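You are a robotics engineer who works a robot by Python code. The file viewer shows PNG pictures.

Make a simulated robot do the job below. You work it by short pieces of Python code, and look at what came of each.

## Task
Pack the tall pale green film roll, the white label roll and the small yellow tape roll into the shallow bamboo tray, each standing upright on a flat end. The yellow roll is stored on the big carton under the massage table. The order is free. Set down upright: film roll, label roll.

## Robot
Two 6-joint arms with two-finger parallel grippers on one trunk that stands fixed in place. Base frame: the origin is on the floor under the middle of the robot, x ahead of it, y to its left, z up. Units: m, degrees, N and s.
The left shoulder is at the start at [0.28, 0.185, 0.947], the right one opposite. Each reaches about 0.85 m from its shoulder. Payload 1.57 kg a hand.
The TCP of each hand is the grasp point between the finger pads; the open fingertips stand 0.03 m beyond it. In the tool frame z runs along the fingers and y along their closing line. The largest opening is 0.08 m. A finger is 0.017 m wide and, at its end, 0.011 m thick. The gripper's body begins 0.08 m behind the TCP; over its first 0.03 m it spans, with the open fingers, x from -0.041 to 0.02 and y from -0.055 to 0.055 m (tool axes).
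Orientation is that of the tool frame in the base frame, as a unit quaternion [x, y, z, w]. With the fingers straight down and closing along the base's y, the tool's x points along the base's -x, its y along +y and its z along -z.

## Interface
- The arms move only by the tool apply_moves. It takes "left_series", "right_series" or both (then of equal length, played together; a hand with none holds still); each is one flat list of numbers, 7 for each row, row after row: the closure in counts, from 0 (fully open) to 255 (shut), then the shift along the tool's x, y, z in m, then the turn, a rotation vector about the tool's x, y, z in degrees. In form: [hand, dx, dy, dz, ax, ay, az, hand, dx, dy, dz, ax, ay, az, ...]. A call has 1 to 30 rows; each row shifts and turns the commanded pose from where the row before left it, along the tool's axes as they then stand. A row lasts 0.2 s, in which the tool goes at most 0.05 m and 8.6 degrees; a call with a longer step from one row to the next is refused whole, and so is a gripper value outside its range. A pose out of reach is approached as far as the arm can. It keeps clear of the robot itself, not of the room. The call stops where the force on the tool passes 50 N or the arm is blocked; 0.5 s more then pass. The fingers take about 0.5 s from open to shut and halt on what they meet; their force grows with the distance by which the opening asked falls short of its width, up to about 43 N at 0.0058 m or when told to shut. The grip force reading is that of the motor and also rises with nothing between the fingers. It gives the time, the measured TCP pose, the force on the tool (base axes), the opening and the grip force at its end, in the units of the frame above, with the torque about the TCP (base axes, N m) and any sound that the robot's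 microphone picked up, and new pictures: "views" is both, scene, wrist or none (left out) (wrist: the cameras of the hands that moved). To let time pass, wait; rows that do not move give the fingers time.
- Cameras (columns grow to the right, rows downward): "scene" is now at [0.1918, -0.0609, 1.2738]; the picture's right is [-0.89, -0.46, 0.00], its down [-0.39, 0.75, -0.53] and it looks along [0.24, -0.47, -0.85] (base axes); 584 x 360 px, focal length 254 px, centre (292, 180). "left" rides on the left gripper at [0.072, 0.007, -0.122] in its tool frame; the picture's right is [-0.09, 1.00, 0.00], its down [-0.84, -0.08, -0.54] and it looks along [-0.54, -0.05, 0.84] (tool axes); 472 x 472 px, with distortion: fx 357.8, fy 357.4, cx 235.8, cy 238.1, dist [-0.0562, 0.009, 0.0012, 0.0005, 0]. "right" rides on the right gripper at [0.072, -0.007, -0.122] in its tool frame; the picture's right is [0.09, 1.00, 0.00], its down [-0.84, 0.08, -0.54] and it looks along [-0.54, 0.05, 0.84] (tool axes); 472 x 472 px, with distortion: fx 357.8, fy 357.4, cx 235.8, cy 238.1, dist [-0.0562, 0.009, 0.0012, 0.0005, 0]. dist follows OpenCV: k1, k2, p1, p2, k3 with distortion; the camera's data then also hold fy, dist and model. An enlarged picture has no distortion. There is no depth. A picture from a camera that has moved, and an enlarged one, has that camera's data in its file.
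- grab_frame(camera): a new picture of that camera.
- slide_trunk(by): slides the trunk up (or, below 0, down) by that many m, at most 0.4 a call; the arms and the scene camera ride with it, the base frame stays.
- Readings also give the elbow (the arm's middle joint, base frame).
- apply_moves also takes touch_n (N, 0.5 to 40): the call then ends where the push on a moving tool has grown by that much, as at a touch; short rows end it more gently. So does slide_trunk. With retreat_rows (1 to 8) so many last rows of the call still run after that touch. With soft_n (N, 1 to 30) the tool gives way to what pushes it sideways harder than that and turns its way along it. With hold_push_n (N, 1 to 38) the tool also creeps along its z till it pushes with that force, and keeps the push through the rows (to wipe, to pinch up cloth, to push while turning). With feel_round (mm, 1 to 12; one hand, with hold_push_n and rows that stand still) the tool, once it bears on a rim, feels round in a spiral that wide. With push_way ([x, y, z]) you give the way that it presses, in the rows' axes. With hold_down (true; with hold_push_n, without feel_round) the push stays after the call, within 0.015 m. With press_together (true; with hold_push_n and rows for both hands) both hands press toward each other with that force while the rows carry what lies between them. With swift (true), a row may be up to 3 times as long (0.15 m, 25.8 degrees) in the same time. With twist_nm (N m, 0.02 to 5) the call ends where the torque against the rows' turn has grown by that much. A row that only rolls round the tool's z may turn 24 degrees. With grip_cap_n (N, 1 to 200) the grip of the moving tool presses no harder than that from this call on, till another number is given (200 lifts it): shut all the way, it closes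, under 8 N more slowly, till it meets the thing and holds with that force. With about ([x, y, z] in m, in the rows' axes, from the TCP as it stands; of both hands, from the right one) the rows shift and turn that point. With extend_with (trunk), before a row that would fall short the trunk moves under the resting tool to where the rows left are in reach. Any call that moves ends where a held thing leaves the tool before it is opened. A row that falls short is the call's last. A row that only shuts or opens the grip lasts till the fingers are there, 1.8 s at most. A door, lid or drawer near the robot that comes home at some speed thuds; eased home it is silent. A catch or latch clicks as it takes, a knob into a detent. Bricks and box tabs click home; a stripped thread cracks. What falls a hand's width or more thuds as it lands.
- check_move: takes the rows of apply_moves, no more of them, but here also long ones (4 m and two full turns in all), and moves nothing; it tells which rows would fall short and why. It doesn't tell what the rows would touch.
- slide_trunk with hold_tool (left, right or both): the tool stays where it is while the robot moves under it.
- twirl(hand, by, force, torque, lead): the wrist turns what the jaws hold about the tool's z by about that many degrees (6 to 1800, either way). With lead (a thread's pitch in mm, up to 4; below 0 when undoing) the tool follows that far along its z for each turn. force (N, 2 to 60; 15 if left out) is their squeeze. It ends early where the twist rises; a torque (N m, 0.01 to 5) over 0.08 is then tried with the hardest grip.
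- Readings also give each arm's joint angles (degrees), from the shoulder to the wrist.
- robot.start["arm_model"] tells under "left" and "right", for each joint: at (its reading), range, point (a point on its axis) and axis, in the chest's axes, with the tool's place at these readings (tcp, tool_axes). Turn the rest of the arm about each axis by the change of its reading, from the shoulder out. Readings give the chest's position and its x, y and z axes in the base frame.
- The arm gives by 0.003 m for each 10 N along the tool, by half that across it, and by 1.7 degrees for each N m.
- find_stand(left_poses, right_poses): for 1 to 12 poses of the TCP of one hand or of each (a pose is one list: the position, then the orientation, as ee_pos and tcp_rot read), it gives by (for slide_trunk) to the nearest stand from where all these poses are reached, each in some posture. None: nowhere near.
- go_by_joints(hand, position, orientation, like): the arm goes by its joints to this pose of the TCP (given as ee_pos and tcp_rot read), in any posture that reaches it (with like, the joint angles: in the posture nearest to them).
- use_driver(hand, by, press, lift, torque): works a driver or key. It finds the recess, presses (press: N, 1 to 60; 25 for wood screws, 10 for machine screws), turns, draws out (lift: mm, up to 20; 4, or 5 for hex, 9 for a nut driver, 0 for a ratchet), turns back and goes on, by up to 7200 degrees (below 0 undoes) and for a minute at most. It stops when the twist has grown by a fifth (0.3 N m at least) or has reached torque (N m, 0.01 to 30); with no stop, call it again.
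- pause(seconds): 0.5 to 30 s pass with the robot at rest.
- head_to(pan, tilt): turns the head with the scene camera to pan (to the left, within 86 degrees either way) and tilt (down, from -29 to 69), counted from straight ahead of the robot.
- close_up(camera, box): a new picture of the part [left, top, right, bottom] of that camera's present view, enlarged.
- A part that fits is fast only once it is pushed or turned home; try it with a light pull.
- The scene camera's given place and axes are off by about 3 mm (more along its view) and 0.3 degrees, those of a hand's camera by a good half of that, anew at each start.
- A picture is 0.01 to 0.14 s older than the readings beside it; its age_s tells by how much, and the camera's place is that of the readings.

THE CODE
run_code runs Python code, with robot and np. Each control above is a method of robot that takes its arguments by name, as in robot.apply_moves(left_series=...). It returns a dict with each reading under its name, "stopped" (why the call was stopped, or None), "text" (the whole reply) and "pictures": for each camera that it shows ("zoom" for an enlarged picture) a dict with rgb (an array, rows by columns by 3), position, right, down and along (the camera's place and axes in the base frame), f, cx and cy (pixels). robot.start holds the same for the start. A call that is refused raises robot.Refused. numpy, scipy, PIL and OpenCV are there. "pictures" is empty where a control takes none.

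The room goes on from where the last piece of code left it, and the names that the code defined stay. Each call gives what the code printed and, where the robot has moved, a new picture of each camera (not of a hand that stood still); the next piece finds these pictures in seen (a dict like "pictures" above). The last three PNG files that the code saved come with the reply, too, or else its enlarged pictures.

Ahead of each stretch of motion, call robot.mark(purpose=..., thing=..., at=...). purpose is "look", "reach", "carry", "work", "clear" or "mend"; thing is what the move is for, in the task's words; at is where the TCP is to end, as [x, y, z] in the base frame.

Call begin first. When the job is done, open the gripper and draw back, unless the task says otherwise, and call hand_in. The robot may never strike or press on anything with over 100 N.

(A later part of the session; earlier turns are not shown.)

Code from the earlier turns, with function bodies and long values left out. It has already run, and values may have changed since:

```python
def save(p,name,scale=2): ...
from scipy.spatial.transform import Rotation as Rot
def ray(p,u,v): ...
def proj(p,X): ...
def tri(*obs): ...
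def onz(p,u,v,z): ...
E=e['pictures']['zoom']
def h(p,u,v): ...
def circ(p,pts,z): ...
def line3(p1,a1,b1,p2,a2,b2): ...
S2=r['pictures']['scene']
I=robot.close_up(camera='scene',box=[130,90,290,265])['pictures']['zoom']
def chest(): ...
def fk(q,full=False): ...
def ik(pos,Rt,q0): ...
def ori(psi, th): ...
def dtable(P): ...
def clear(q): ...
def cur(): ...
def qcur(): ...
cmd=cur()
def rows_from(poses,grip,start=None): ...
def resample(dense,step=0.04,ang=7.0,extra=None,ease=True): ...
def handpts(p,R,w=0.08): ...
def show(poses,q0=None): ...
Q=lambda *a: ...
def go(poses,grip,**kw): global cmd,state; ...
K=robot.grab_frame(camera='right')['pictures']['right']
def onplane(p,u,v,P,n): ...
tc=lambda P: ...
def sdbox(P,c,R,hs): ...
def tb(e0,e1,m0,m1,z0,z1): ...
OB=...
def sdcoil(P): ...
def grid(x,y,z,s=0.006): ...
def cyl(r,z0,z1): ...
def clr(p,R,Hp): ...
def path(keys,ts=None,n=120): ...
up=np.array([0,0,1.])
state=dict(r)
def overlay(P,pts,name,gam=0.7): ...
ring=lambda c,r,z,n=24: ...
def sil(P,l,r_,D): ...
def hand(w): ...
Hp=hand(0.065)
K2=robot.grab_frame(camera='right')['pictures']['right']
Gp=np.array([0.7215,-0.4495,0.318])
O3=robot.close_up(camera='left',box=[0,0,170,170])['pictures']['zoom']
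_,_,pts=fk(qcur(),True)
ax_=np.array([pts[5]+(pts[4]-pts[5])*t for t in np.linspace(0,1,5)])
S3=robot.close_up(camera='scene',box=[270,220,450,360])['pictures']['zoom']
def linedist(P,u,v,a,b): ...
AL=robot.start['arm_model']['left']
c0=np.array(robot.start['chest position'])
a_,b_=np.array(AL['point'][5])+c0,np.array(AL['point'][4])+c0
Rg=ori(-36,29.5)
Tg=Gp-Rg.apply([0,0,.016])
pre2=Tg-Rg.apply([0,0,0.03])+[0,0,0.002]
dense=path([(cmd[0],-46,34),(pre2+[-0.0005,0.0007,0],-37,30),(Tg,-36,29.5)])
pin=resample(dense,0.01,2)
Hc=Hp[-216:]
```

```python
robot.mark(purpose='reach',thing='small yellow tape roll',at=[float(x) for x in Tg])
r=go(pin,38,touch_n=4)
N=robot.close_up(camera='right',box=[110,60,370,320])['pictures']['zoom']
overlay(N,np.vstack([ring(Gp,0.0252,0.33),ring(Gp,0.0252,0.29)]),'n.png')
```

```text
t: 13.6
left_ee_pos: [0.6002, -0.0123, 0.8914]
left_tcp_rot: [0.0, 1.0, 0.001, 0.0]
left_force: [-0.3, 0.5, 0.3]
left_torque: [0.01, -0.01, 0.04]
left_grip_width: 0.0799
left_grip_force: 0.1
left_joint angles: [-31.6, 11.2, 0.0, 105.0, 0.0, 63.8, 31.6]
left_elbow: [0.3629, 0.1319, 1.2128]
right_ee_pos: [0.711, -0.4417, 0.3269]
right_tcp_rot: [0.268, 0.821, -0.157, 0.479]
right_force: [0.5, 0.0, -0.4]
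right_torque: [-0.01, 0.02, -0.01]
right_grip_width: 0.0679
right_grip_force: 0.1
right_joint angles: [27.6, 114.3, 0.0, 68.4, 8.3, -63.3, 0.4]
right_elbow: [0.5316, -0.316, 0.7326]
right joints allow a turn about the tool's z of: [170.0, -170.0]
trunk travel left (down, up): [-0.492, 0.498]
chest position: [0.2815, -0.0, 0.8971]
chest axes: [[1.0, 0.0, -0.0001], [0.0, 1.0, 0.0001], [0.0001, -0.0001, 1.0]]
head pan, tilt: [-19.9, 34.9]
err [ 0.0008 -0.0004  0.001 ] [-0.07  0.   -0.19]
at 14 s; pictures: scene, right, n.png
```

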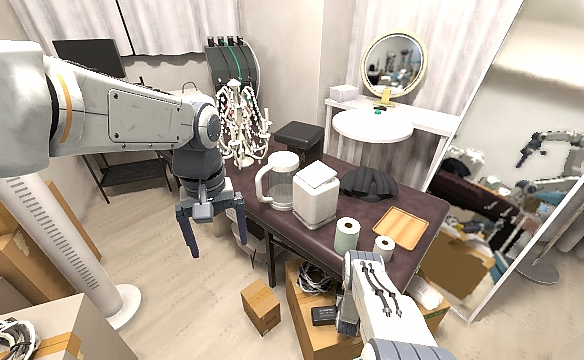

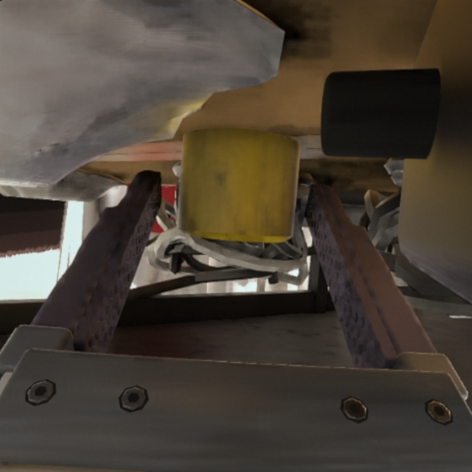

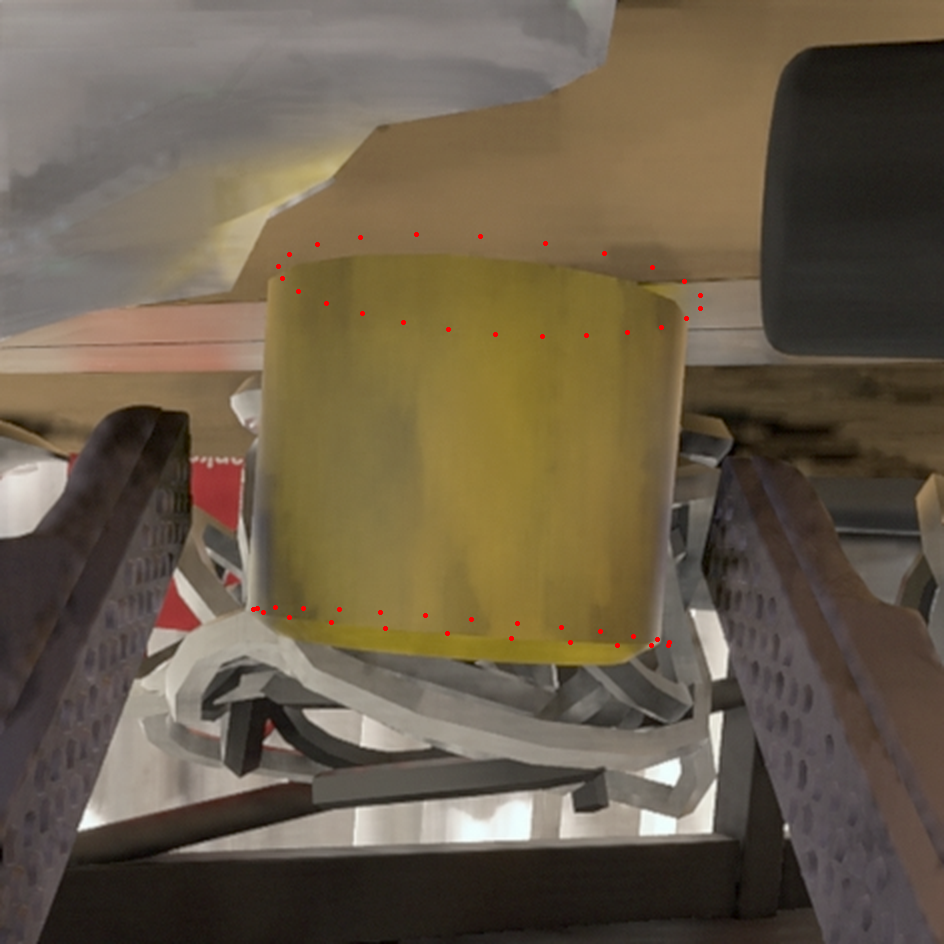

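```python
def brief(r):
    print({k:r.get(k) for k in('stopped','t','right_ee_pos','right_force','right_torque','right_grip_width','right_grip_force','right_joint angles')})
    for l in r['text'].splitlines():
        if not l.startswith(('left_','right_','chest','trunk','head','t:','right joints')): print('  >',l)
def go(poses,grip,**kw):
    global cmd,state
    r=robot.apply_moves(right_series=rows_from(poses,grip),**kw)
    state=dict(r)
    cmd=poses[-1] if r['stopped'] is None else cur()
    brief(r)
    p,R=cur();print('err',(p-poses[-1][0]).round(4),np.degrees((R*poses[-1][1].inv()).as_rotvec()).round(2))
    return r
print(sil(N,(250,608),(658,643),0.0504))
r=go([cmd],255,grip_cap_n=20)
N=robot.close_up(camera='right',box=[110,60,370,320])['pictures']['zoom']
overlay(N,np.vstack([ring(Gp,0.0252,0.33),ring(Gp,0.0252,0.29)]),'n.png')
Yp=Rg.inv().apply(cyl(0.0255,0.288,0.334)+[Gp[0],Gp[1],0]-Tg)
Hq=hand(0.05)
V=np.array
keys=[(Tg,-36,29.5),(V([0.700,-0.432,0.342]),-37,29),(V([0.675,-0.402,0.372]),-42,28),(V([0.655,-0.365,0.398]),-46,30),(V([0.63,-0.30,0.415]),-42,38)]
for p_,R_ in resample(path(keys),0.015,3): print(p_.round(3),clr(p_,R_,Hq),'roll',[clr(p_,R_,Yp)[k] for k in('adapter','bag','rail','coil')])
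```

```text
[ 0.724  -0.4522  0.3302]
{'stopped': None, 't': 14.7, 'right_ee_pos': [0.711, -0.4417, 0.3272], 'right_force': [-0.3, 0.7, -0.5], 'right_torque': [0.02, 0.02, 0.0], 'right_grip_width': 0.0509, 'right_grip_force': 12.0, 'right_joint angles': [27.6, 114.2, 0.0, 68.5, 8.3, -63.3, 0.4]}
err [ 0.0008 -0.0004  0.0013] [-0.07  0.   -0.19]
[ 0.707 -0.439  0.33 ] {'pad': 39, 'rail': 22, 'brace': 30, 'adapter': 13, 'carton': 23, 'bag': 13, 'plug': 37, 'coil': 24} roll [64, 31, 111, 38]
[ 0.702 -0.434  0.339] {'pad': 36, 'rail': 14, 'brace': 26, 'adapter': 18, 'carton': 32, 'bag': 16, 'plug': 44, 'coil': 24} roll [57, 27, 101, 38]
[ 0.694 -0.426  0.349] {'pad': 35, 'rail': 9, 'brace': 23, 'adapter': 26, 'carton': 42, 'bag': 22, 'plug': 54, 'coil': 25} roll [46, 22, 89, 39]
[ 0.687 -0.418  0.358] {'pad': 36, 'rail': 8, 'brace': 22, 'adapter': 33, 'carton': 50, 'bag': 26, 'plug': 60, 'coil': 26} roll [35, 17, 80, 39]
[ 0.679 -0.408  0.367] {'pad': 37, 'rail': 8, 'brace': 22, 'adapter': 36, 'carton': 58, 'bag': 30, 'plug': 61, 'coil': 27} roll [24, 16, 71, 40]
[ 0.673 -0.399  0.375] {'pad': 31, 'rail': 19, 'brace': 28, 'adapter': 39, 'carton': 67, 'bag': 37, 'plug': 61, 'coil': 28} roll [13, 21, 62, 41]
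[ 0.667 -0.388  0.383] {'pad': 29, 'rail': 31, 'brace': 39, 'adapter': 42, 'carton': 77, 'bag': 45, 'plug': 63, 'coil': 31} roll [11, 29, 54, 42]
[ 0.661 -0.377  0.391] {'pad': 28, 'rail': 34, 'brace': 42, 'adapter': 45, 'carton': 84, 'bag': 52, 'plug': 64, 'coil': 35} roll [19, 36, 46, 44]
[ 0.655 -0.366  0.398] {'pad': 28, 'rail': 35, 'brace': 43, 'adapter': 46, 'carton': 90, 'bag': 58, 'plug': 64, 'coil': 40} roll [26, 43, 40, 46]
[ 0.65  -0.353  0.403] {'pad': 34, 'rail': 38, 'brace': 46, 'adapter': 47, 'carton': 95, 'bag': 63, 'plug': 66, 'coil': 45} roll [31, 47, 36, 49]
[ 0.644 -0.34   0.407] {'pad': 43, 'rail': 42, 'brace': 51, 'adapter': 50, 'carton': 99, 'bag': 67, 'plug': 70, 'coil': 52} roll [33, 52, 33, 54]
[ 0.639 -0.327  0.411] {'pad': 54, 'rail': 48, 'brace': 57, 'adapter': 53, 'carton': 102, 'bag': 73, 'plug': 73, 'coil': 60} roll [36, 59, 36, 59]
[ 0.635 -0.314  0.413] {'pad': 64, 'rail': 55, 'brace': 63, 'adapter': 55, 'carton': 104, 'bag': 81, 'plug': 76, 'coil': 68} roll [37, 68, 44, 66]
[ 0.631 -0.304  0.415] {'pad': 72, 'rail': 61, 'brace': 70, 'adapter': 56, 'carton': 105, 'bag': 87, 'plug': 78, 'coil': 73} roll [38, 75, 52, 71]
[ 0.63  -0.3    0.415] {'pad': 75, 'rail': 64, 'brace': 73, 'adapter': 56, 'carton': 105, 'bag': 89, 'plug': 80, 'coil': 75} roll [38, 79, 56, 73]
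at 15 s; pictures: scene, right, n.png
```

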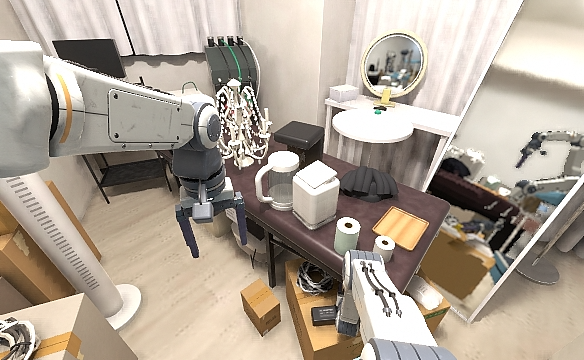

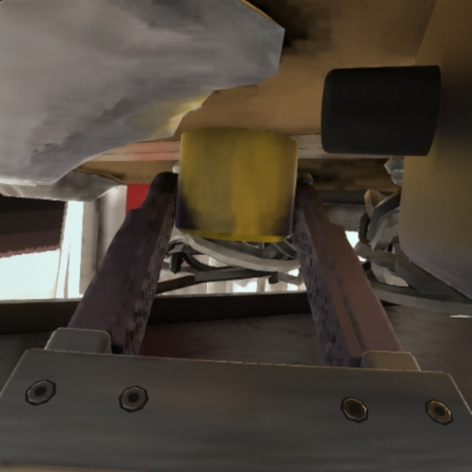

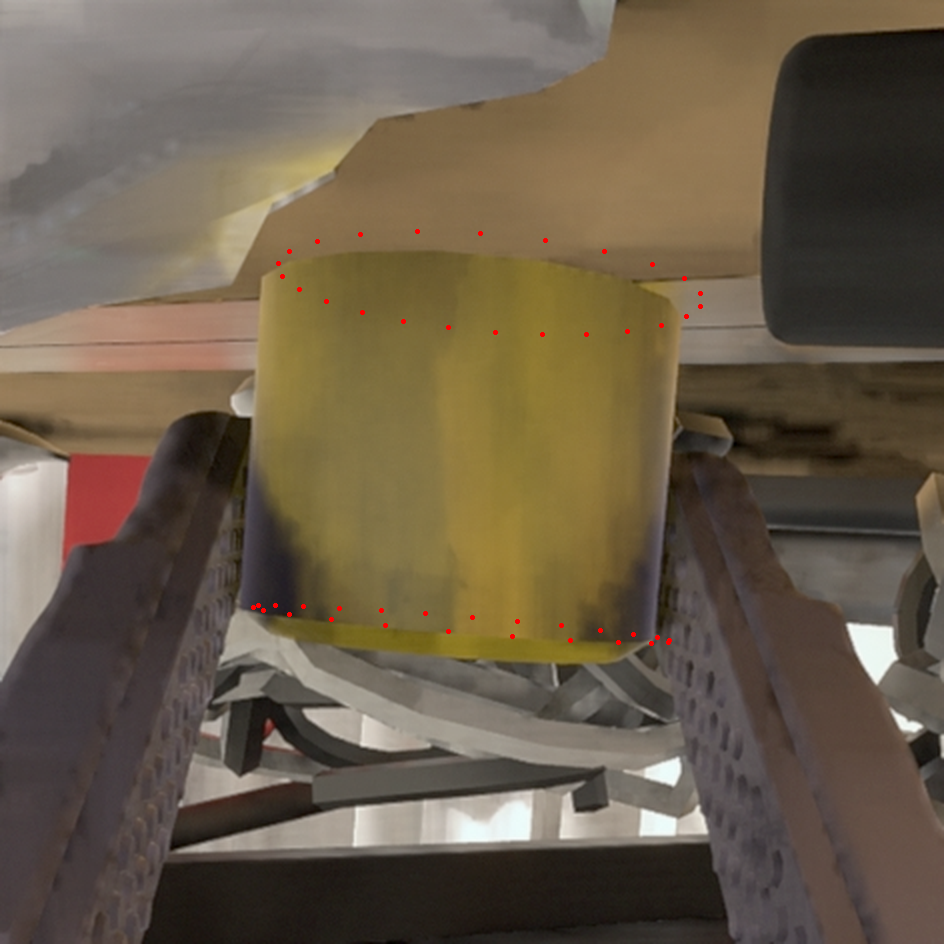

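```python
def sdcyl(P,c,r,z1):
    d=np.stack([np.linalg.norm(P[:,:2]-c,axis=1)-r,np.maximum(P[:,2]-z1,0.6-P[:,2])],1)
    return np.linalg.norm(np.maximum(d,0),axis=1)+np.minimum(d.max(1),0)
CY={'film':(V([0.705,-0.383]),0.035,0.70),'white':(V([0.637,-0.474]),0.028,0.66)}
def allclr(p,R,Hp):
    o=clr(p,R,Hp);P=p+R.apply(Hp)
    for k,v in CY.items(): o[k]=round(float(sdcyl(P,*v).min())*1000)
    return sorted(o.items(),key=lambda x:x[1])[:3]
p,R=cur();Yb=R.inv().apply(V([0.7235,-0.4527,0.288])-p);print('base in tool',Yb)
Yp=R.inv().apply(cyl(0.0255,0.288,0.334)+[0.7235,-0.4527,0]-p)
Rp=ori(-30,29.5);Yt=V([0.757,-0.633,0.603]);Tp=Yt-Rp.apply(Yb);print(Tp)
keys=[(Tg,-36,29.5),(V([0.700,-0.433,0.339]),-37,28),(V([0.675,-0.404,0.368]),-41,25),(V([0.655,-0.365,0.397]),-45,29),(V([0.632,-0.29,0.43]),-36,38),
 (V([0.625,-0.262,0.52]),-22,42),(V([0.622,-0.275,0.66]),-19,42),(V([0.625,-0.36,0.755]),-24,38),(V([0.675,-0.50,0.755]),-29,32),(V([0.73,-0.605,0.705]),-30,29.5),(Tp+[0,0,0.03],-30,29.5)]
dense=path(keys,n=400)
ex=[np.linalg.norm(dense[i+1][0]-dense[i][0])/np.interp(i,[0,45,90],[0.016,0.018,0.046]) for i in range(399)]
pout=resample(dense,0.046,7,extra=ex);print(len(pout))
for p_,R_ in pout: print(p_.round(3),allclr(p_,R_,Hq),'roll',allclr(p_,R_,Yp)[:2])
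show(pout)
print(robot.check_move(right_series=rows_from(pout[:30],255))['text'])
```

```text
base in tool [ 0.02597747 -0.00145523  0.03371859]
[ 0.74339035 -0.62346211  0.64221347]
27
[ 0.707 -0.439  0.33 ] [('bag', 12), ('adapter', 13), ('rail', 23)] roll [('carton', 6), ('bag', 31)]
[ 0.7   -0.433  0.339] [('rail', 15), ('bag', 15), ('adapter', 20)] roll [('carton', 15), ('bag', 26)]
[ 0.691 -0.424  0.35 ] [('rail', 14), ('bag', 22), ('adapter', 27)] roll [('bag', 20), ('carton', 25)]
[ 0.682 -0.414  0.359] [('rail', 14), ('bag', 26), ('coil', 27)] roll [('bag', 14), ('adapter', 34)]
[ 0.674 -0.403  0.369] [('rail', 18), ('coil', 28), ('brace', 31)] roll [('bag', 16), ('adapter', 21)]
[ 0.667 -0.39   0.379] [('rail', 31), ('coil', 31), ('pad', 36)] roll [('adapter', 9), ('bag', 23)]
[ 0.66  -0.377  0.389] [('pad', 32), ('coil', 35), ('rail', 37)] roll [('adapter', 16), ('bag', 33)]
[ 0.653 -0.36   0.399] [('pad', 31), ('rail', 36), ('coil', 42)] roll [('adapter', 26), ('brace', 34)]
[ 0.645 -0.336  0.409] [('rail', 42), ('pad', 45), ('brace', 52)] roll [('rail', 33), ('brace', 33)]
[ 0.636 -0.303  0.42 ] [('rail', 55), ('brace', 62), ('adapter', 62)] roll [('adapter', 42), ('rail', 46)]
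[ 0.63  -0.28   0.445] [('pad', 59), ('rail', 64), ('brace', 72)] roll [('pad', 55), ('rail', 64)]
[ 0.627 -0.267  0.482] [('pad', 44), ('rail', 74), ('brace', 82)] roll [('pad', 42), ('rail', 77)]
[ 0.625 -0.262  0.527] [('pad', 41), ('rail', 80), ('brace', 100)] roll [('pad', 46), ('rail', 87)]
[ 0.623 -0.264  0.572] [('pad', 39), ('film', 79), ('rail', 97)] roll [('pad', 45), ('film', 75)]
[ 0.622 -0.268  0.617] [('pad', 36), ('film', 64), ('rail', 122)] roll [('pad', 44), ('film', 66)]
[ 0.622 -0.275  0.662] [('pad', 52), ('film', 59), ('white', 127)] roll [('pad', 46), ('film', 61)]
[ 0.622 -0.294  0.703] [('film', 47), ('pad', 79), ('white', 112)] roll [('film', 45), ('pad', 62)]
[ 0.623 -0.323  0.737] [('film', 42), ('white', 98), ('pad', 111)] roll [('film', 30), ('pad', 91)]
[ 0.625 -0.364  0.755] [('film', 41), ('white', 82), ('pad', 130)] roll [('film', 15), ('white', 73)]
[ 0.636 -0.407  0.755] [('film', 31), ('white', 71), ('pad', 131)] roll [('film', 14), ('white', 53)]
[ 0.653 -0.45   0.755] [('film', 34), ('white', 71), ('pad', 131)] roll [('film', 28), ('white', 54)]
[ 0.671 -0.491  0.755] [('film', 58), ('white', 80), ('pad', 132)] roll [('white', 56), ('film', 60)]
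[ 0.69  -0.532  0.75 ] [('film', 85), ('white', 87), ('pad', 127)] roll [('white', 65), ('film', 98)]
[ 0.709 -0.569  0.733] [('white', 61), ('film', 90), ('pad', 110)] roll [('white', 88), ('pad', 93)]
[ 0.728 -0.602  0.708] [('white', 44), ('pad', 86), ('film', 100)] roll [('pad', 69), ('white', 119)]
[ 0.739 -0.618  0.684] [('white', 41), ('pad', 62), ('film', 104)] roll [('pad', 45), ('white', 139)]
[ 0.743 -0.623  0.672] [('white', 43), ('pad', 50), ('film', 106)] roll [('pad', 33), ('white', 146)]
[ 0.707 -0.439  0.33 ] [ 27. 114.  71.   9. -65.   1.] 0.0 [0.058 0.083] hand 0.075 elb [ 0.54 -0.32  0.73]
[ 0.7   -0.433  0.339] [ 26. 113.  74.  10. -69.   1.] 0.0 [0.064 0.084] hand 0.068 elb [ 0.54 -0.31  0.74]
[ 0.691 -0.424  0.35 ] [ 24. 112.  79.  13. -73.   3.] 0.0 [0.074 0.085] hand 0.059 elb [ 0.55 -0.31  0.74]
[ 0.682 -0.414  0.359] [ 22. 111.  82.  16. -77.   4.] 0.0 [0.086 0.086] hand 0.051 elb [ 0.55 -0.3   0.75]
[ 0.674 -0.403  0.369] [ 19. 109.  86.  20. -80.   6.] 0.0 [0.099 0.085] hand 0.042 elb [ 0.56 -0.28  0.75]
[ 0.667 -0.39   0.379] [ 16. 107.  91.  24. -80.   8.] 0.0 [0.113 0.081] hand 0.033 elb [ 0.57 -0.27  0.77]
[ 0.66  -0.377  0.389] [ 13. 105.  95.  28. -80.  11.] 0.0 [0.128 0.077] hand 0.032 elb [ 0.58 -0.25  0.78]
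[ 0.653 -0.36   0.399] [  9. 102. 100.  31. -79.  13.] 0.0 [0.146 0.075] hand 0.026 elb [ 0.59 -0.23  0.79]
[ 0.645 -0.336  0.409] [  5. 100. 106.  32. -78.  16.] 0.0 [0.167 0.078] hand 0.038 elb [ 0.6  -0.21  0.81]
[ 0.636 -0.303  0.42 ] [  1.  96. 113.  30. -78.  18.] 0.0 [0.191 0.086] hand 0.059 elb [ 0.6  -0.19  0.83]
[ 0.63  -0.28   0.445] [  0.  91. 121.  25. -79.  17.] 0.0 [0.206 0.083] hand 0.059 elb [ 0.61 -0.19  0.85]
[ 0.627 -0.267  0.482] [  2.  85. 130.  18. -81.  13.] 0.0 [0.215 0.081] hand 0.037 elb [ 0.61 -0.2   0.89]
[ 0.625 -0.262  0.527] [  5.  77. 138.  13. -82.  10.] 0.0 [0.227 0.085] hand 0.03 elb [ 0.61 -0.21  0.94]
[ 0.623 -0.264  0.572] [  6.  69. 145.  10. -81.   8.] 0.0 [0.242 0.084] hand 0.029 elb [ 0.6  -0.22  0.98]
[ 0.622 -0.268  0.617] [  9.  59. 151.   8. -77.   5.] 0.0 [0.264 0.083] hand 0.025 elb [ 0.58 -0.23  1.04]
[ 0.622 -0.275  0.662] [ 11.  47. 155.   6. -70.   3.] 0.0 [0.29  0.097] hand 0.045 elb [ 0.54 -0.24  1.09]
[ 0.622 -0.294  0.703] [ 16.  36. 157.   4. -62.   1.] 0.0 [0.311 0.118] hand 0.077 elb [ 0.49 -0.24  1.14]
[ 0.623 -0.323  0.737] [ 22.  27. 157.  -0. -54.  -0.] 0.0 [0.326 0.141] hand 0.111 elb [ 0.45 -0.25  1.17]
[ 0.625 -0.364  0.755] [ 30.  24. 154.  -6. -50.   0.] 0.0 [0.323 0.155] hand 0.13 elb [ 0.42 -0.27  1.18]
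[ 0.636 -0.407  0.755] [ 37.  27. 149. -11. -50.   1.] 0.0 [0.303 0.155] hand 0.131 elb [ 0.43 -0.29  1.17]
[ 0.653 -0.45   0.755] [ 41.  30. 142. -15. -48.   2.] 0.0 [0.287 0.155] hand 0.131 elb [ 0.43 -0.31  1.16]
[ 0.671 -0.491  0.755] [ 44.  33. 134. -18. -46.   5.] 0.0 [0.276 0.155] hand 0.132 elb [ 0.43 -0.33  1.15]
[ 0.69  -0.532  0.75 ] [ 46.  38. 125. -21. -43.   7.] 0.0 [0.266 0.15 ] hand 0.127 elb [ 0.44 -0.35  1.13]
[ 0.709 -0.569  0.733] [ 48.  44. 116. -24. -42.   9.] 0.0 [0.245 0.133] hand 0.11 elb [ 0.45 -0.37  1.11]
[ 0.728 -0.602  0.708] [ 49.  51. 106. -26. -40.  11.] 0.0 [0.219 0.108] hand 0.086 elb [ 0.46 -0.4   1.08]
[ 0.739 -0.618  0.684] [ 49.  57. 100. -27. -39.  12.] 0.0 [0.195 0.084] hand 0.062 elb [ 0.47 -0.41  1.05]
[ 0.743 -0.623  0.672] [ 49.  59.  97. -27. -39.  12.] 0.0 [0.183 0.072] hand 0.05 elb [ 0.48 -0.41  1.04]
right hand would fall short: row 15, 16, 17, 18 (row 15: joint 3 at its end (1 is at the shoulder); short by 0.037 m and 1.0 degrees; another posture of the arm reaches the last pose; with extend_with the robot looks for a place from which the rows are in reach)
at 15 s; pictures: scene
```

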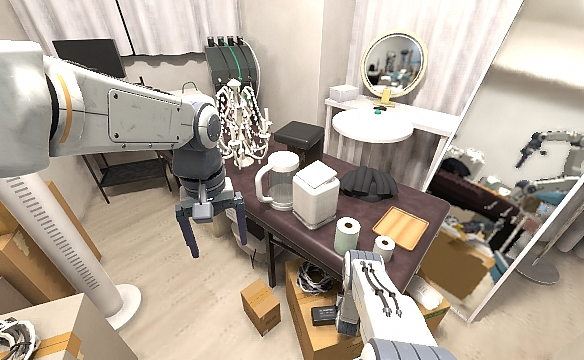

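```python
keys=[(Tg,-36,29.5),(V([0.700,-0.433,0.339]),-37,28),(V([0.675,-0.404,0.370]),-41,25),(V([0.653,-0.368,0.399]),-44,28),(V([0.627,-0.29,0.43]),-33,42),
 (V([0.615,-0.258,0.52]),-19,56),(V([0.622,-0.275,0.66]),-18,61),(V([0.637,-0.365,0.772]),-26,49),(V([0.68,-0.50,0.765]),-30,35),(V([0.73,-0.605,0.705]),-30,29.5),(Tp+[0,0,0.03],-30,29.5)]
dense=path(keys,n=400)
ex=[np.linalg.norm(dense[i+1][0]-dense[i][0])/np.interp(i,[0,45,90],[0.014,0.016,0.046]) for i in range(399)]
pout=resample(dense,0.046,7.5,extra=ex);print(len(pout))
for p_,R_ in pout: print(p_.round(3),allclr(p_,R_,Hq),'roll',allclr(p_,R_,Yp)[:2])
show(pout)
print(robot.check_move(right_series=rows_from(pout[:30],255))['text'])
G2=robot.close_up(camera='scene',box=[280,165,445,280])['pictures']['zoom']
overlay(G2,np.vstack([ring([0.7063,-0.3826],0.035,0.6984),ring([0.6376,-0.4745],0.0277,0.6583),ring(Yt,0.0255,0.603)]),'g.png',1)
```

```text
29
[ 0.707 -0.439  0.33 ] [('bag', 12), ('adapter', 13), ('rail', 23)] roll [('carton', 6), ('bag', 32)]
[ 0.701 -0.434  0.338] [('bag', 15), ('rail', 16), ('adapter', 19)] roll [('carton', 13), ('bag', 27)]
[ 0.693 -0.426  0.347] [('rail', 14), ('bag', 20), ('coil', 26)] roll [('bag', 22), ('carton', 23)]
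[ 0.686 -0.418  0.356] [('rail', 14), ('bag', 25), ('brace', 27)] roll [('bag', 17), ('carton', 32)]
[ 0.678 -0.409  0.366] [('rail', 13), ('brace', 27), ('coil', 28)] roll [('bag', 15), ('adapter', 28)]
[ 0.671 -0.399  0.375] [('rail', 22), ('coil', 30), ('brace', 32)] roll [('adapter', 17), ('bag', 20)]
[ 0.664 -0.389  0.384] [('pad', 33), ('coil', 33), ('rail', 34)] roll [('adapter', 11), ('bag', 28)]
[ 0.658 -0.377  0.393] [('pad', 30), ('rail', 34), ('coil', 38)] roll [('adapter', 19), ('bag', 37)]
[ 0.65  -0.362  0.402] [('pad', 30), ('rail', 34), ('brace', 43)] roll [('adapter', 29), ('brace', 32)]
[ 0.642 -0.338  0.41 ] [('rail', 39), ('pad', 43), ('brace', 51)] roll [('rail', 31), ('brace', 32)]
[ 0.633 -0.309  0.419] [('rail', 53), ('adapter', 60), ('brace', 61)] roll [('adapter', 40), ('rail', 44)]
[ 0.626 -0.287  0.433] [('pad', 64), ('rail', 65), ('brace', 73)] roll [('adapter', 51), ('rail', 62)]
[ 0.621 -0.273  0.458] [('pad', 57), ('rail', 73), ('brace', 82)] roll [('pad', 56), ('adapter', 73)]
[ 0.616 -0.262  0.491] [('pad', 52), ('rail', 85), ('brace', 93)] roll [('pad', 52), ('rail', 89)]
[ 0.615 -0.258  0.536] [('pad', 51), ('rail', 91), ('brace', 109)] roll [('pad', 55), ('rail', 97)]
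[ 0.617 -0.262  0.581] [('pad', 48), ('film', 87), ('rail', 105)] roll [('pad', 52), ('film', 82)]
[ 0.62  -0.268  0.626] [('pad', 42), ('film', 71), ('rail', 131)] roll [('pad', 47), ('film', 70)]
[ 0.623 -0.278  0.671] [('pad', 57), ('film', 62), ('white', 127)] roll [('pad', 55), ('film', 60)]
[ 0.626 -0.297  0.712] [('film', 48), ('pad', 85), ('white', 112)] roll [('film', 43), ('pad', 67)]
[ 0.63  -0.324  0.748] [('film', 44), ('white', 104), ('pad', 119)] roll [('film', 33), ('pad', 95)]
[ 0.636 -0.361  0.772] [('film', 50), ('white', 96), ('pad', 143)] roll [('film', 24), ('white', 86)]
[ 0.647 -0.405  0.771] [('film', 44), ('white', 84), ('pad', 144)] roll [('film', 24), ('white', 67)]
[ 0.661 -0.449  0.769] [('film', 44), ('white', 83), ('pad', 143)] roll [('film', 34), ('white', 65)]
[ 0.677 -0.492  0.766] [('film', 67), ('white', 90), ('pad', 141)] roll [('film', 63), ('white', 68)]
[ 0.693 -0.533  0.756] [('film', 90), ('white', 95), ('pad', 133)] roll [('white', 71), ('film', 99)]
[ 0.711 -0.569  0.736] [('white', 65), ('film', 92), ('pad', 113)] roll [('white', 90), ('pad', 96)]
[ 0.728 -0.602  0.709] [('white', 44), ('pad', 87), ('film', 101)] roll [('pad', 69), ('white', 119)]
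[ 0.739 -0.618  0.684] [('white', 41), ('pad', 62), ('film', 104)] roll [('pad', 45), ('white', 139)]
[ 0.743 -0.623  0.672] [('white', 43), ('pad', 50), ('film', 106)] roll [('pad', 33), ('white', 146)]
[ 0.707 -0.439  0.33 ] [ 27. 114.  70.   9. -65.   1.] 0.0 [0.058 0.083] hand 0.076 elb [ 0.54 -0.32  0.73]
[ 0.701 -0.434  0.338] [ 26. 113.  74.  10. -68.   1.] 0.0 [0.063 0.084] hand 0.069 elb [ 0.54 -0.31  0.74]
[ 0.693 -0.426  0.347] [ 25. 112.  78.  12. -72.   2.] 0.0 [0.071 0.084] hand 0.061 elb [ 0.55 -0.31  0.74]
[ 0.686 -0.418  0.356] [ 23. 111.  81.  15. -76.   3.] 0.0 [0.081 0.085] hand 0.054 elb [ 0.55 -0.3   0.75]
[ 0.678 -0.409  0.366] [ 21. 110.  85.  18. -79.   5.] 0.0 [0.092 0.084] hand 0.046 elb [ 0.56 -0.29  0.75]
[ 0.671 -0.399  0.375] [ 18. 108.  88.  21. -80.   7.] 0.0 [0.103 0.082] hand 0.036 elb [ 0.57 -0.28  0.76]
[ 0.664 -0.389  0.384] [ 16. 107.  92.  24. -81.   9.] 0.0 [0.115 0.078] hand 0.03 elb [ 0.57 -0.27  0.77]
[ 0.658 -0.377  0.393] [ 13. 105.  96.  27. -81.  11.] 0.0 [0.128 0.075] hand 0.029 elb [ 0.58 -0.25  0.78]
[ 0.65  -0.362  0.402] [ 10. 102. 101.  30. -81.  13.] 0.0 [0.144 0.073] hand 0.025 elb [ 0.59 -0.24  0.79]
[ 0.642 -0.338  0.41 ] [  7. 100. 107.  29. -80.  15.] 0.0 [0.162 0.076] hand 0.035 elb [ 0.6  -0.22  0.81]
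[ 0.633 -0.309  0.419] [  4.  96. 113.  26. -79.  16.] 0.0 [0.181 0.084] hand 0.052 elb [ 0.6  -0.21  0.83]
[ 0.626 -0.287  0.433] [  4.  91. 120.  21. -76.  15.] 0.0 [0.191 0.088] hand 0.061 elb [ 0.61 -0.21  0.85]
[ 0.621 -0.273  0.458] [  6.  85. 127.  15. -72.  12.] 0.0 [0.198 0.086] hand 0.056 elb [ 0.61 -0.22  0.89]
[ 0.616 -0.262  0.491] [  8.  76. 134.   9. -67.   8.] 0.0 [0.205 0.089] hand 0.043 elb [ 0.61 -0.23  0.94]
[ 0.615 -0.258  0.536] [  9.  65. 140.   6. -58.   5.] 0.0 [0.221 0.093] hand 0.04 elb [ 0.59 -0.23  1.  ]
[ 0.617 -0.262  0.581] [ 10.  54. 144.   6. -49.   3.] 0.0 [0.246 0.089] hand 0.037 elb [ 0.56 -0.24  1.06]
[ 0.62  -0.268  0.626] [ 12.  42. 146.   5. -38.   2.] 0.0 [0.275 0.086] hand 0.031 elb [ 0.52 -0.24  1.12]
[ 0.623 -0.278  0.671] [ 14.  32. 147.   4. -28.  -0.] 0.0 [0.307 0.101] hand 0.051 elb [ 0.48 -0.23  1.16]
[ 0.626 -0.297  0.712] [ 17.  23. 147.   4. -22.  -1.] 0.0 [0.335 0.124] hand 0.083 elb [ 0.44 -0.23  1.19]
[ 0.63  -0.324  0.748] [ 21.  17. 147.   3. -19.  -1.] 0.0 [0.356 0.151] hand 0.119 elb [ 0.4  -0.23  1.2 ]
[ 0.636 -0.361  0.772] [ 27.  15. 146.  -2. -21.   1.] 0.0 [0.36  0.172] hand 0.143 elb [ 0.39 -0.24  1.21]
[ 0.647 -0.405  0.771] [ 33.  20. 143.  -8. -28.   3.] 0.0 [0.338 0.171] hand 0.144 elb [ 0.4  -0.26  1.19]
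[ 0.661 -0.449  0.769] [ 38.  25. 138. -12. -34.   5.] 0.0 [0.316 0.169] hand 0.143 elb [ 0.42 -0.29  1.18]
[ 0.677 -0.492  0.766] [ 42.  30. 132. -17. -37.   6.] 0.0 [0.297 0.166] hand 0.141 elb [ 0.43 -0.32  1.16]
[ 0.693 -0.533  0.756] [ 46.  36. 124. -21. -39.   8.] 0.0 [0.278 0.156] hand 0.133 elb [ 0.44 -0.34  1.14]
[ 0.711 -0.569  0.736] [ 48.  44. 116. -24. -40.  10.] 0.0 [0.251 0.136] hand 0.113 elb [ 0.45 -0.37  1.11]
[ 0.728 -0.602  0.709] [ 49.  51. 106. -26. -40.  11.] 0.0 [0.22  0.109] hand 0.087 elb [ 0.46 -0.4   1.08]
[ 0.739 -0.618  0.684] [ 49.  57. 100. -27. -39.  12.] 0.0 [0.195 0.084] hand 0.062 elb [ 0.47 -0.41  1.05]
[ 0.743 -0.623  0.672] [ 49.  59.  97. -27. -39.  12.] 0.0 [0.183 0.072] hand 0.05 elb [ 0.48 -0.41  1.04]
every row is in reach
at 15 s; pictures: scene, g.png
```

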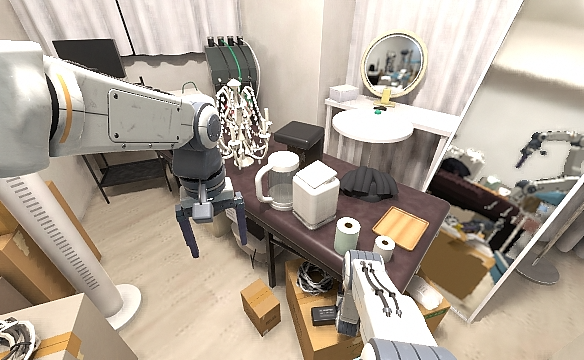

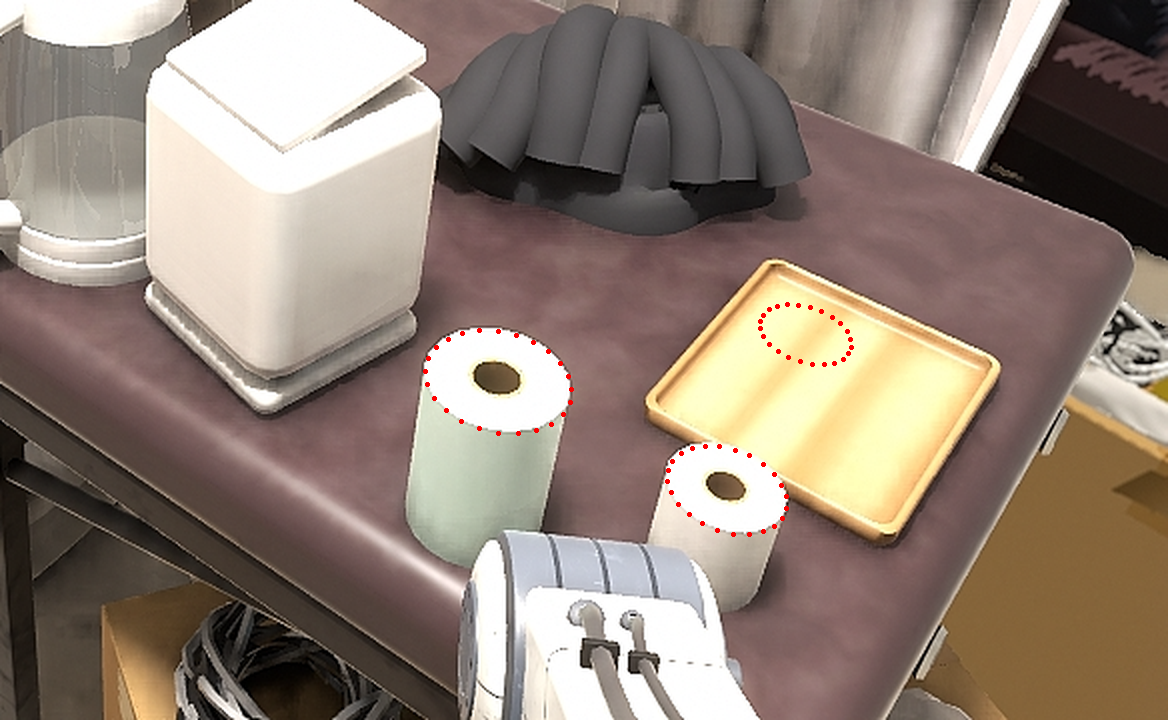

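```python
robot.mark(purpose='carry',thing='small yellow tape roll',at=[float(x) for x in Tp])
r=go(pout[:9],255,touch_n=5)
N3=robot.close_up(camera='right',box=[110,60,370,320])['pictures']['zoom'];overlay(N3,[[0,0,0]],'n.png')
```

```text
{'stopped': None, 't': 20.3, 'right_ee_pos': [0.6496, -0.3632, 0.4048], 'right_force': [0.2, 0.6, -1.3], 'right_torque': [0.0, -0.02, 0.0], 'right_grip_width': 0.0506, 'right_grip_force': 20.5, 'right_joint angles': [10.3, 102.0, 0.0, 101.3, 29.3, -81.4, 12.9]}
err [-0.0007 -0.0016  0.0026] [-0.02 -0.21 -0.07]
at 20 s; pictures: scene, right, n.png
```

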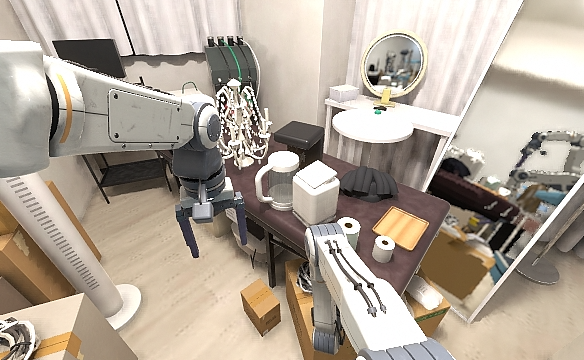

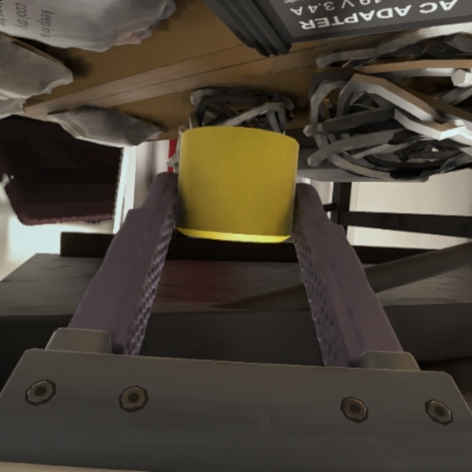

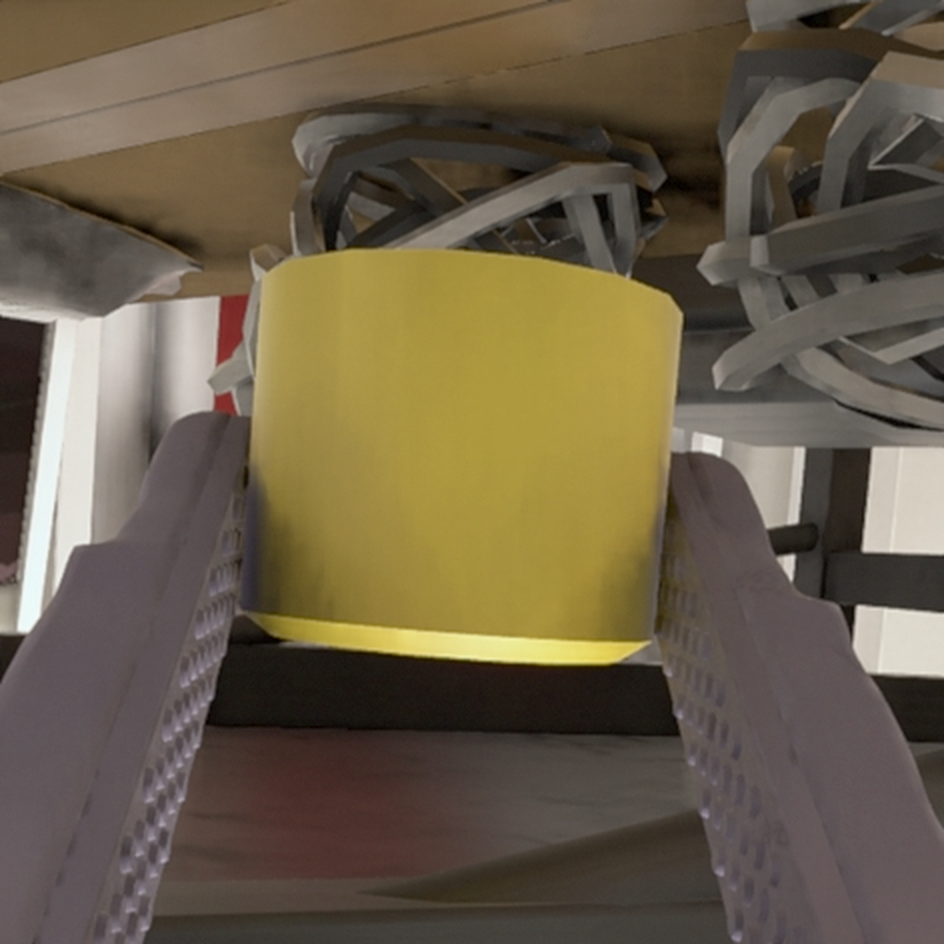

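```python
def pt(R):
    z=R.apply([0,0,1]);y=R.apply([0,1,0]);return float(np.degrees(np.arctan2(-y[0],y[1]))),float(np.degrees(np.arcsin(-z[2])))
keys=[(cmd[0],*pt(cmd[1])),(V([0.627,-0.29,0.428]),-33,42),
 (V([0.616,-0.256,0.52]),-19,57),(V([0.627,-0.272,0.66]),-18,62),(V([0.642,-0.365,0.775]),-26,50),(V([0.68,-0.50,0.765]),-30,35),(V([0.73,-0.605,0.705]),-30,29.5),(Tp+[0,0,0.028],-30,29.5)]
p2=resample(path(keys,n=400),0.044,7);print(len(p2))
print(min(allclr(p_,R_,Hq)[0][1] for p_,R_ in p2),min(allclr(p_,R_,Yp)[0][1] for p_,R_ in p2))
chk=robot.check_move(right_series=rows_from(p2,255));print(chk['text'])
if 'every row' in chk['text']:
    r=go(p2,255)
    K=robot.grab_frame(camera='right')['pictures']['right']
    TC=V([[0.7335,-0.502,0.612],[0.812,-0.651,0.612],[0.689,-0.716,0.612],[0.6105,-0.567,0.612]])
    edge=np.vstack([np.linspace(TC[i],TC[(i+1)%4],12) for i in range(4)])
    overlay(K,np.vstack([ring(Yt,0.0255,0.603),edge[2:30]]),'k.png',1)
```

```text
22
38 24
every row is in reach
{'stopped': None, 't': 25.1, 'right_ee_pos': [0.7442, -0.6245, 0.6711], 'right_force': [-0.5, 0.6, -0.2], 'right_torque': [-0.04, 0.0, 0.0], 'right_grip_width': 0.0506, 'right_grip_force': 20.8, 'right_joint angles': [49.3, 59.4, 0.0, 96.9, -27.8, -38.8, 12.5]}
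err [ 0.0008 -0.001   0.0009] [ 0.08 -0.09  0.13]
at 25 s; pictures: scene, right, k.png
```

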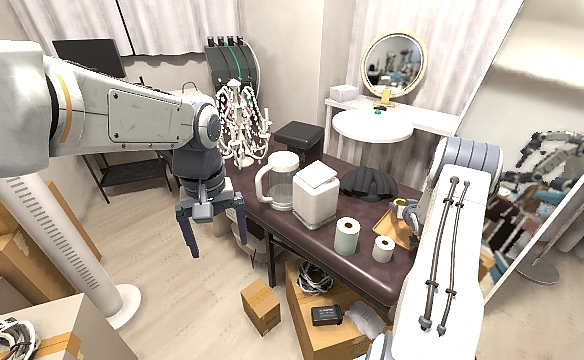

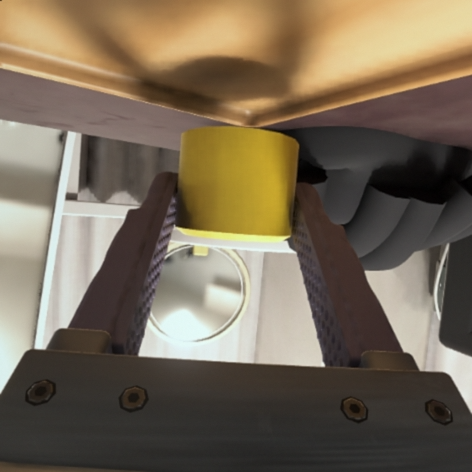

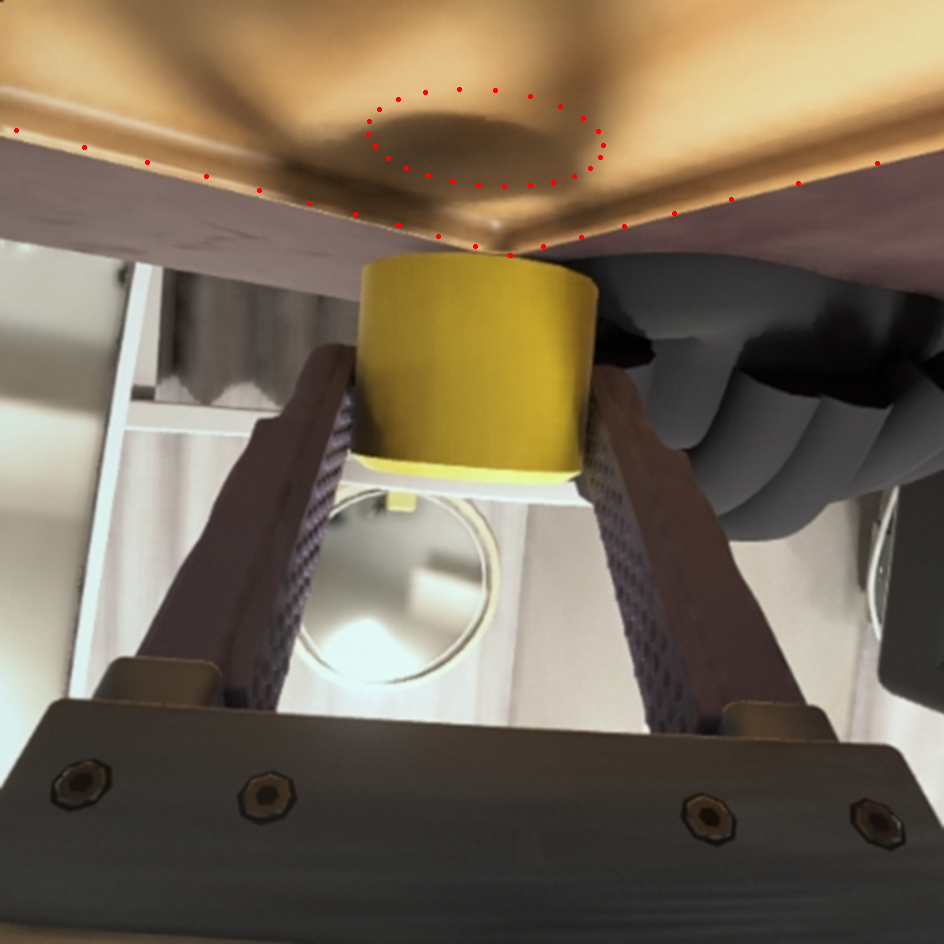

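```python
C0=TC.mean(0)*[1,1,0];aT=V([0.884,0.467,0]);bT=V([0.467,-0.884,0])
tr=lambda P:np.round([(P-C0)@aT,(P-C0)@bT],4)
trw=lambda a,b,z:C0+a*aT+b*bT+[0,0,z]
print('Yt',tr(Yt))
print('E outer',[tr(onz(E,u/2,v/2,0.611)) for u,v in [(560,235),(720,495),(650,657),(300,772)]])
print('E inner rim',[tr(onz(E,u/2,v/2,0.611)) for u,v in [(535,255),(700,520)]])
print('E floor',[tr(onz(E,u/2,v/2,0.603)) for u,v in [(640,618),(290,738),(195,752),(440,183)]])
print('G outer',[tr(onz(G2,u/2,v/2,0.611)) for u,v in [(665,375),(745,280),(810,271),(975,347),(985,405),(920,505)]])
print('G floor',[tr(onz(G2,u/2,v/2,0.603)) for u,v in [(690,375),(755,300),(810,297),(960,368)]])
print('K floor',[tr(onz(K,u/2,v/2,0.603)) for u,v in [(20,88),(230,148),(900,108),(650,175)]])
print('K outer',[tr(onz(K,u/2,v/2,0.612)) for u,v in [(20,140),(230,190),(900,162),(650,222)]])
G3=robot.close_up(camera='scene',box=[355,190,445,255])['pictures']['zoom']
p,R=cur();yb=p+R.apply(Yb)
overlay(G3,np.vstack([ring(yb,0.0235,yb[2]+0.046),ring(yb,0.0255,0.603)]),'g.png',1)
```

```text
Yt [0.0292 0.0426]
E outer [array([-0.0442, -0.0873]), array([ 0.032 , -0.0874]), array([ 0.0697, -0.0494]), array([0.0701, 0.0496])]
E inner rim [array([-0.0417, -0.0799]), array([ 0.0368, -0.0797])]
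E floor [array([ 0.0635, -0.0486]), array([0.065 , 0.0517]), array([0.0599, 0.0766]), array([-0.0618, -0.0661])]
G outer [array([ 0.0722, -0.0527]), array([0.0742, 0.0541]), array([0.0484, 0.0888]), array([-0.0498,  0.0886]), array([-0.0701,  0.0453]), array([-0.07  , -0.0504])]
G floor [array([ 0.0643, -0.0347]), array([0.0644, 0.0507]), array([0.0409, 0.0758]), array([-0.0484,  0.0752])]
K floor [array([-0.0569,  0.0853]), array([-0.0134,  0.087 ]), array([ 0.0693, -0.0262]), array([0.0657, 0.0278])]
K outer [array([-0.0561,  0.0899]), array([-0.012 ,  0.0896]), array([ 0.0711, -0.0262]), array([0.0709, 0.0313])]
at 25 s; pictures: g.png
```

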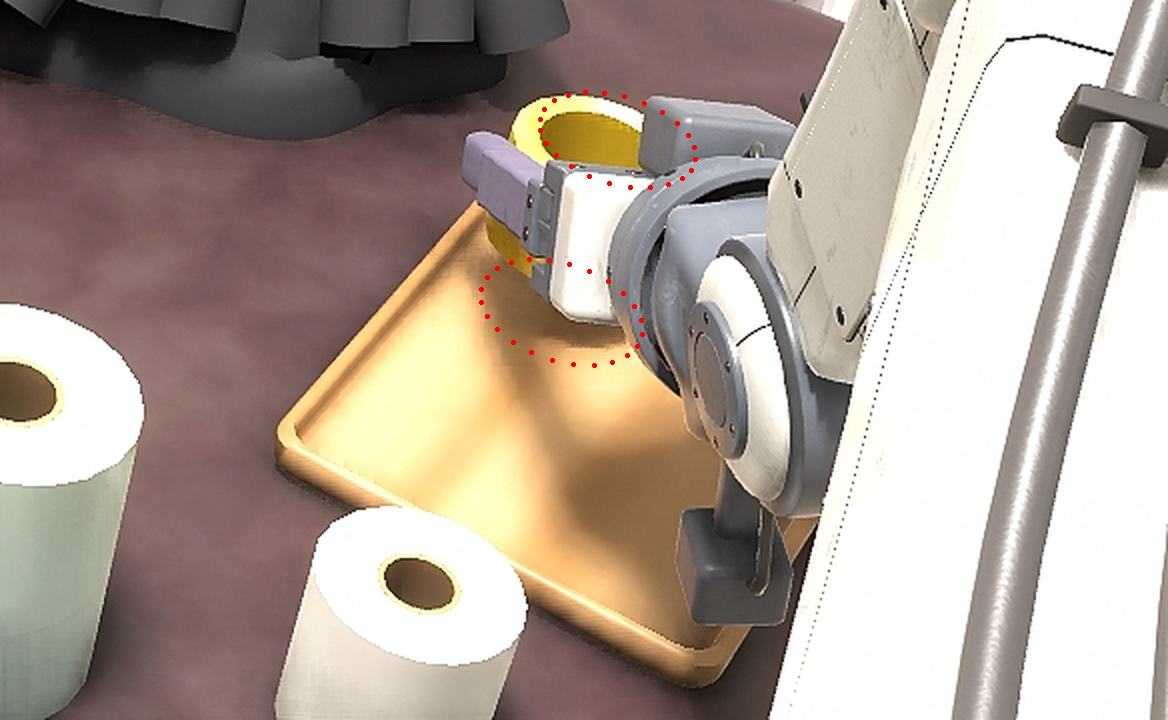

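```python
b0=cmd[0].copy();sh=0.003*bT-0.001*aT
ps=[(b0+sh*f_-up*d_,cmd[1]) for f_,d_ in [(0.4,0.008),(0.8,0.016),(1,0.023),(1,0.026),(1,0.028),(1,0.0295),(1,0.031),(1,0.0325),(1,0.034),(1,0.0355)]]
r=go(ps,255,touch_n=2.5)
N3=robot.close_up(camera='right',box=[110,60,370,320])['pictures']['zoom'];overlay(N3,[[0,0,0]],'n.png')
```

```text
{'stopped': "stopped in row 10 (right hand): the force on the tool changed by as much as was asked; the commanded pose now lies on the row's line, as far along as the tool got", 't': 27.8, 'right_ee_pos': [0.7453, -0.6292, 0.6427], 'right_force': [-0.4, 0.1, 0.8], 'right_torque': [-0.02, -0.02, -0.03], 'right_grip_width': 0.0506, 'right_grip_force': 21.3, 'right_joint angles': [49.6, 64.2, 0.0, 93.6, -27.3, -40.1, 11.5]}
  > stopped in row 10 (right hand): the force on the tool changed by as much as was asked; the commanded pose now lies on the row's line, as far along as the tool got
err [ 0.0014 -0.0026  0.008 ] [ 0.02 -0.11  0.26]
at 28 s; pictures: scene, right, n.png
```

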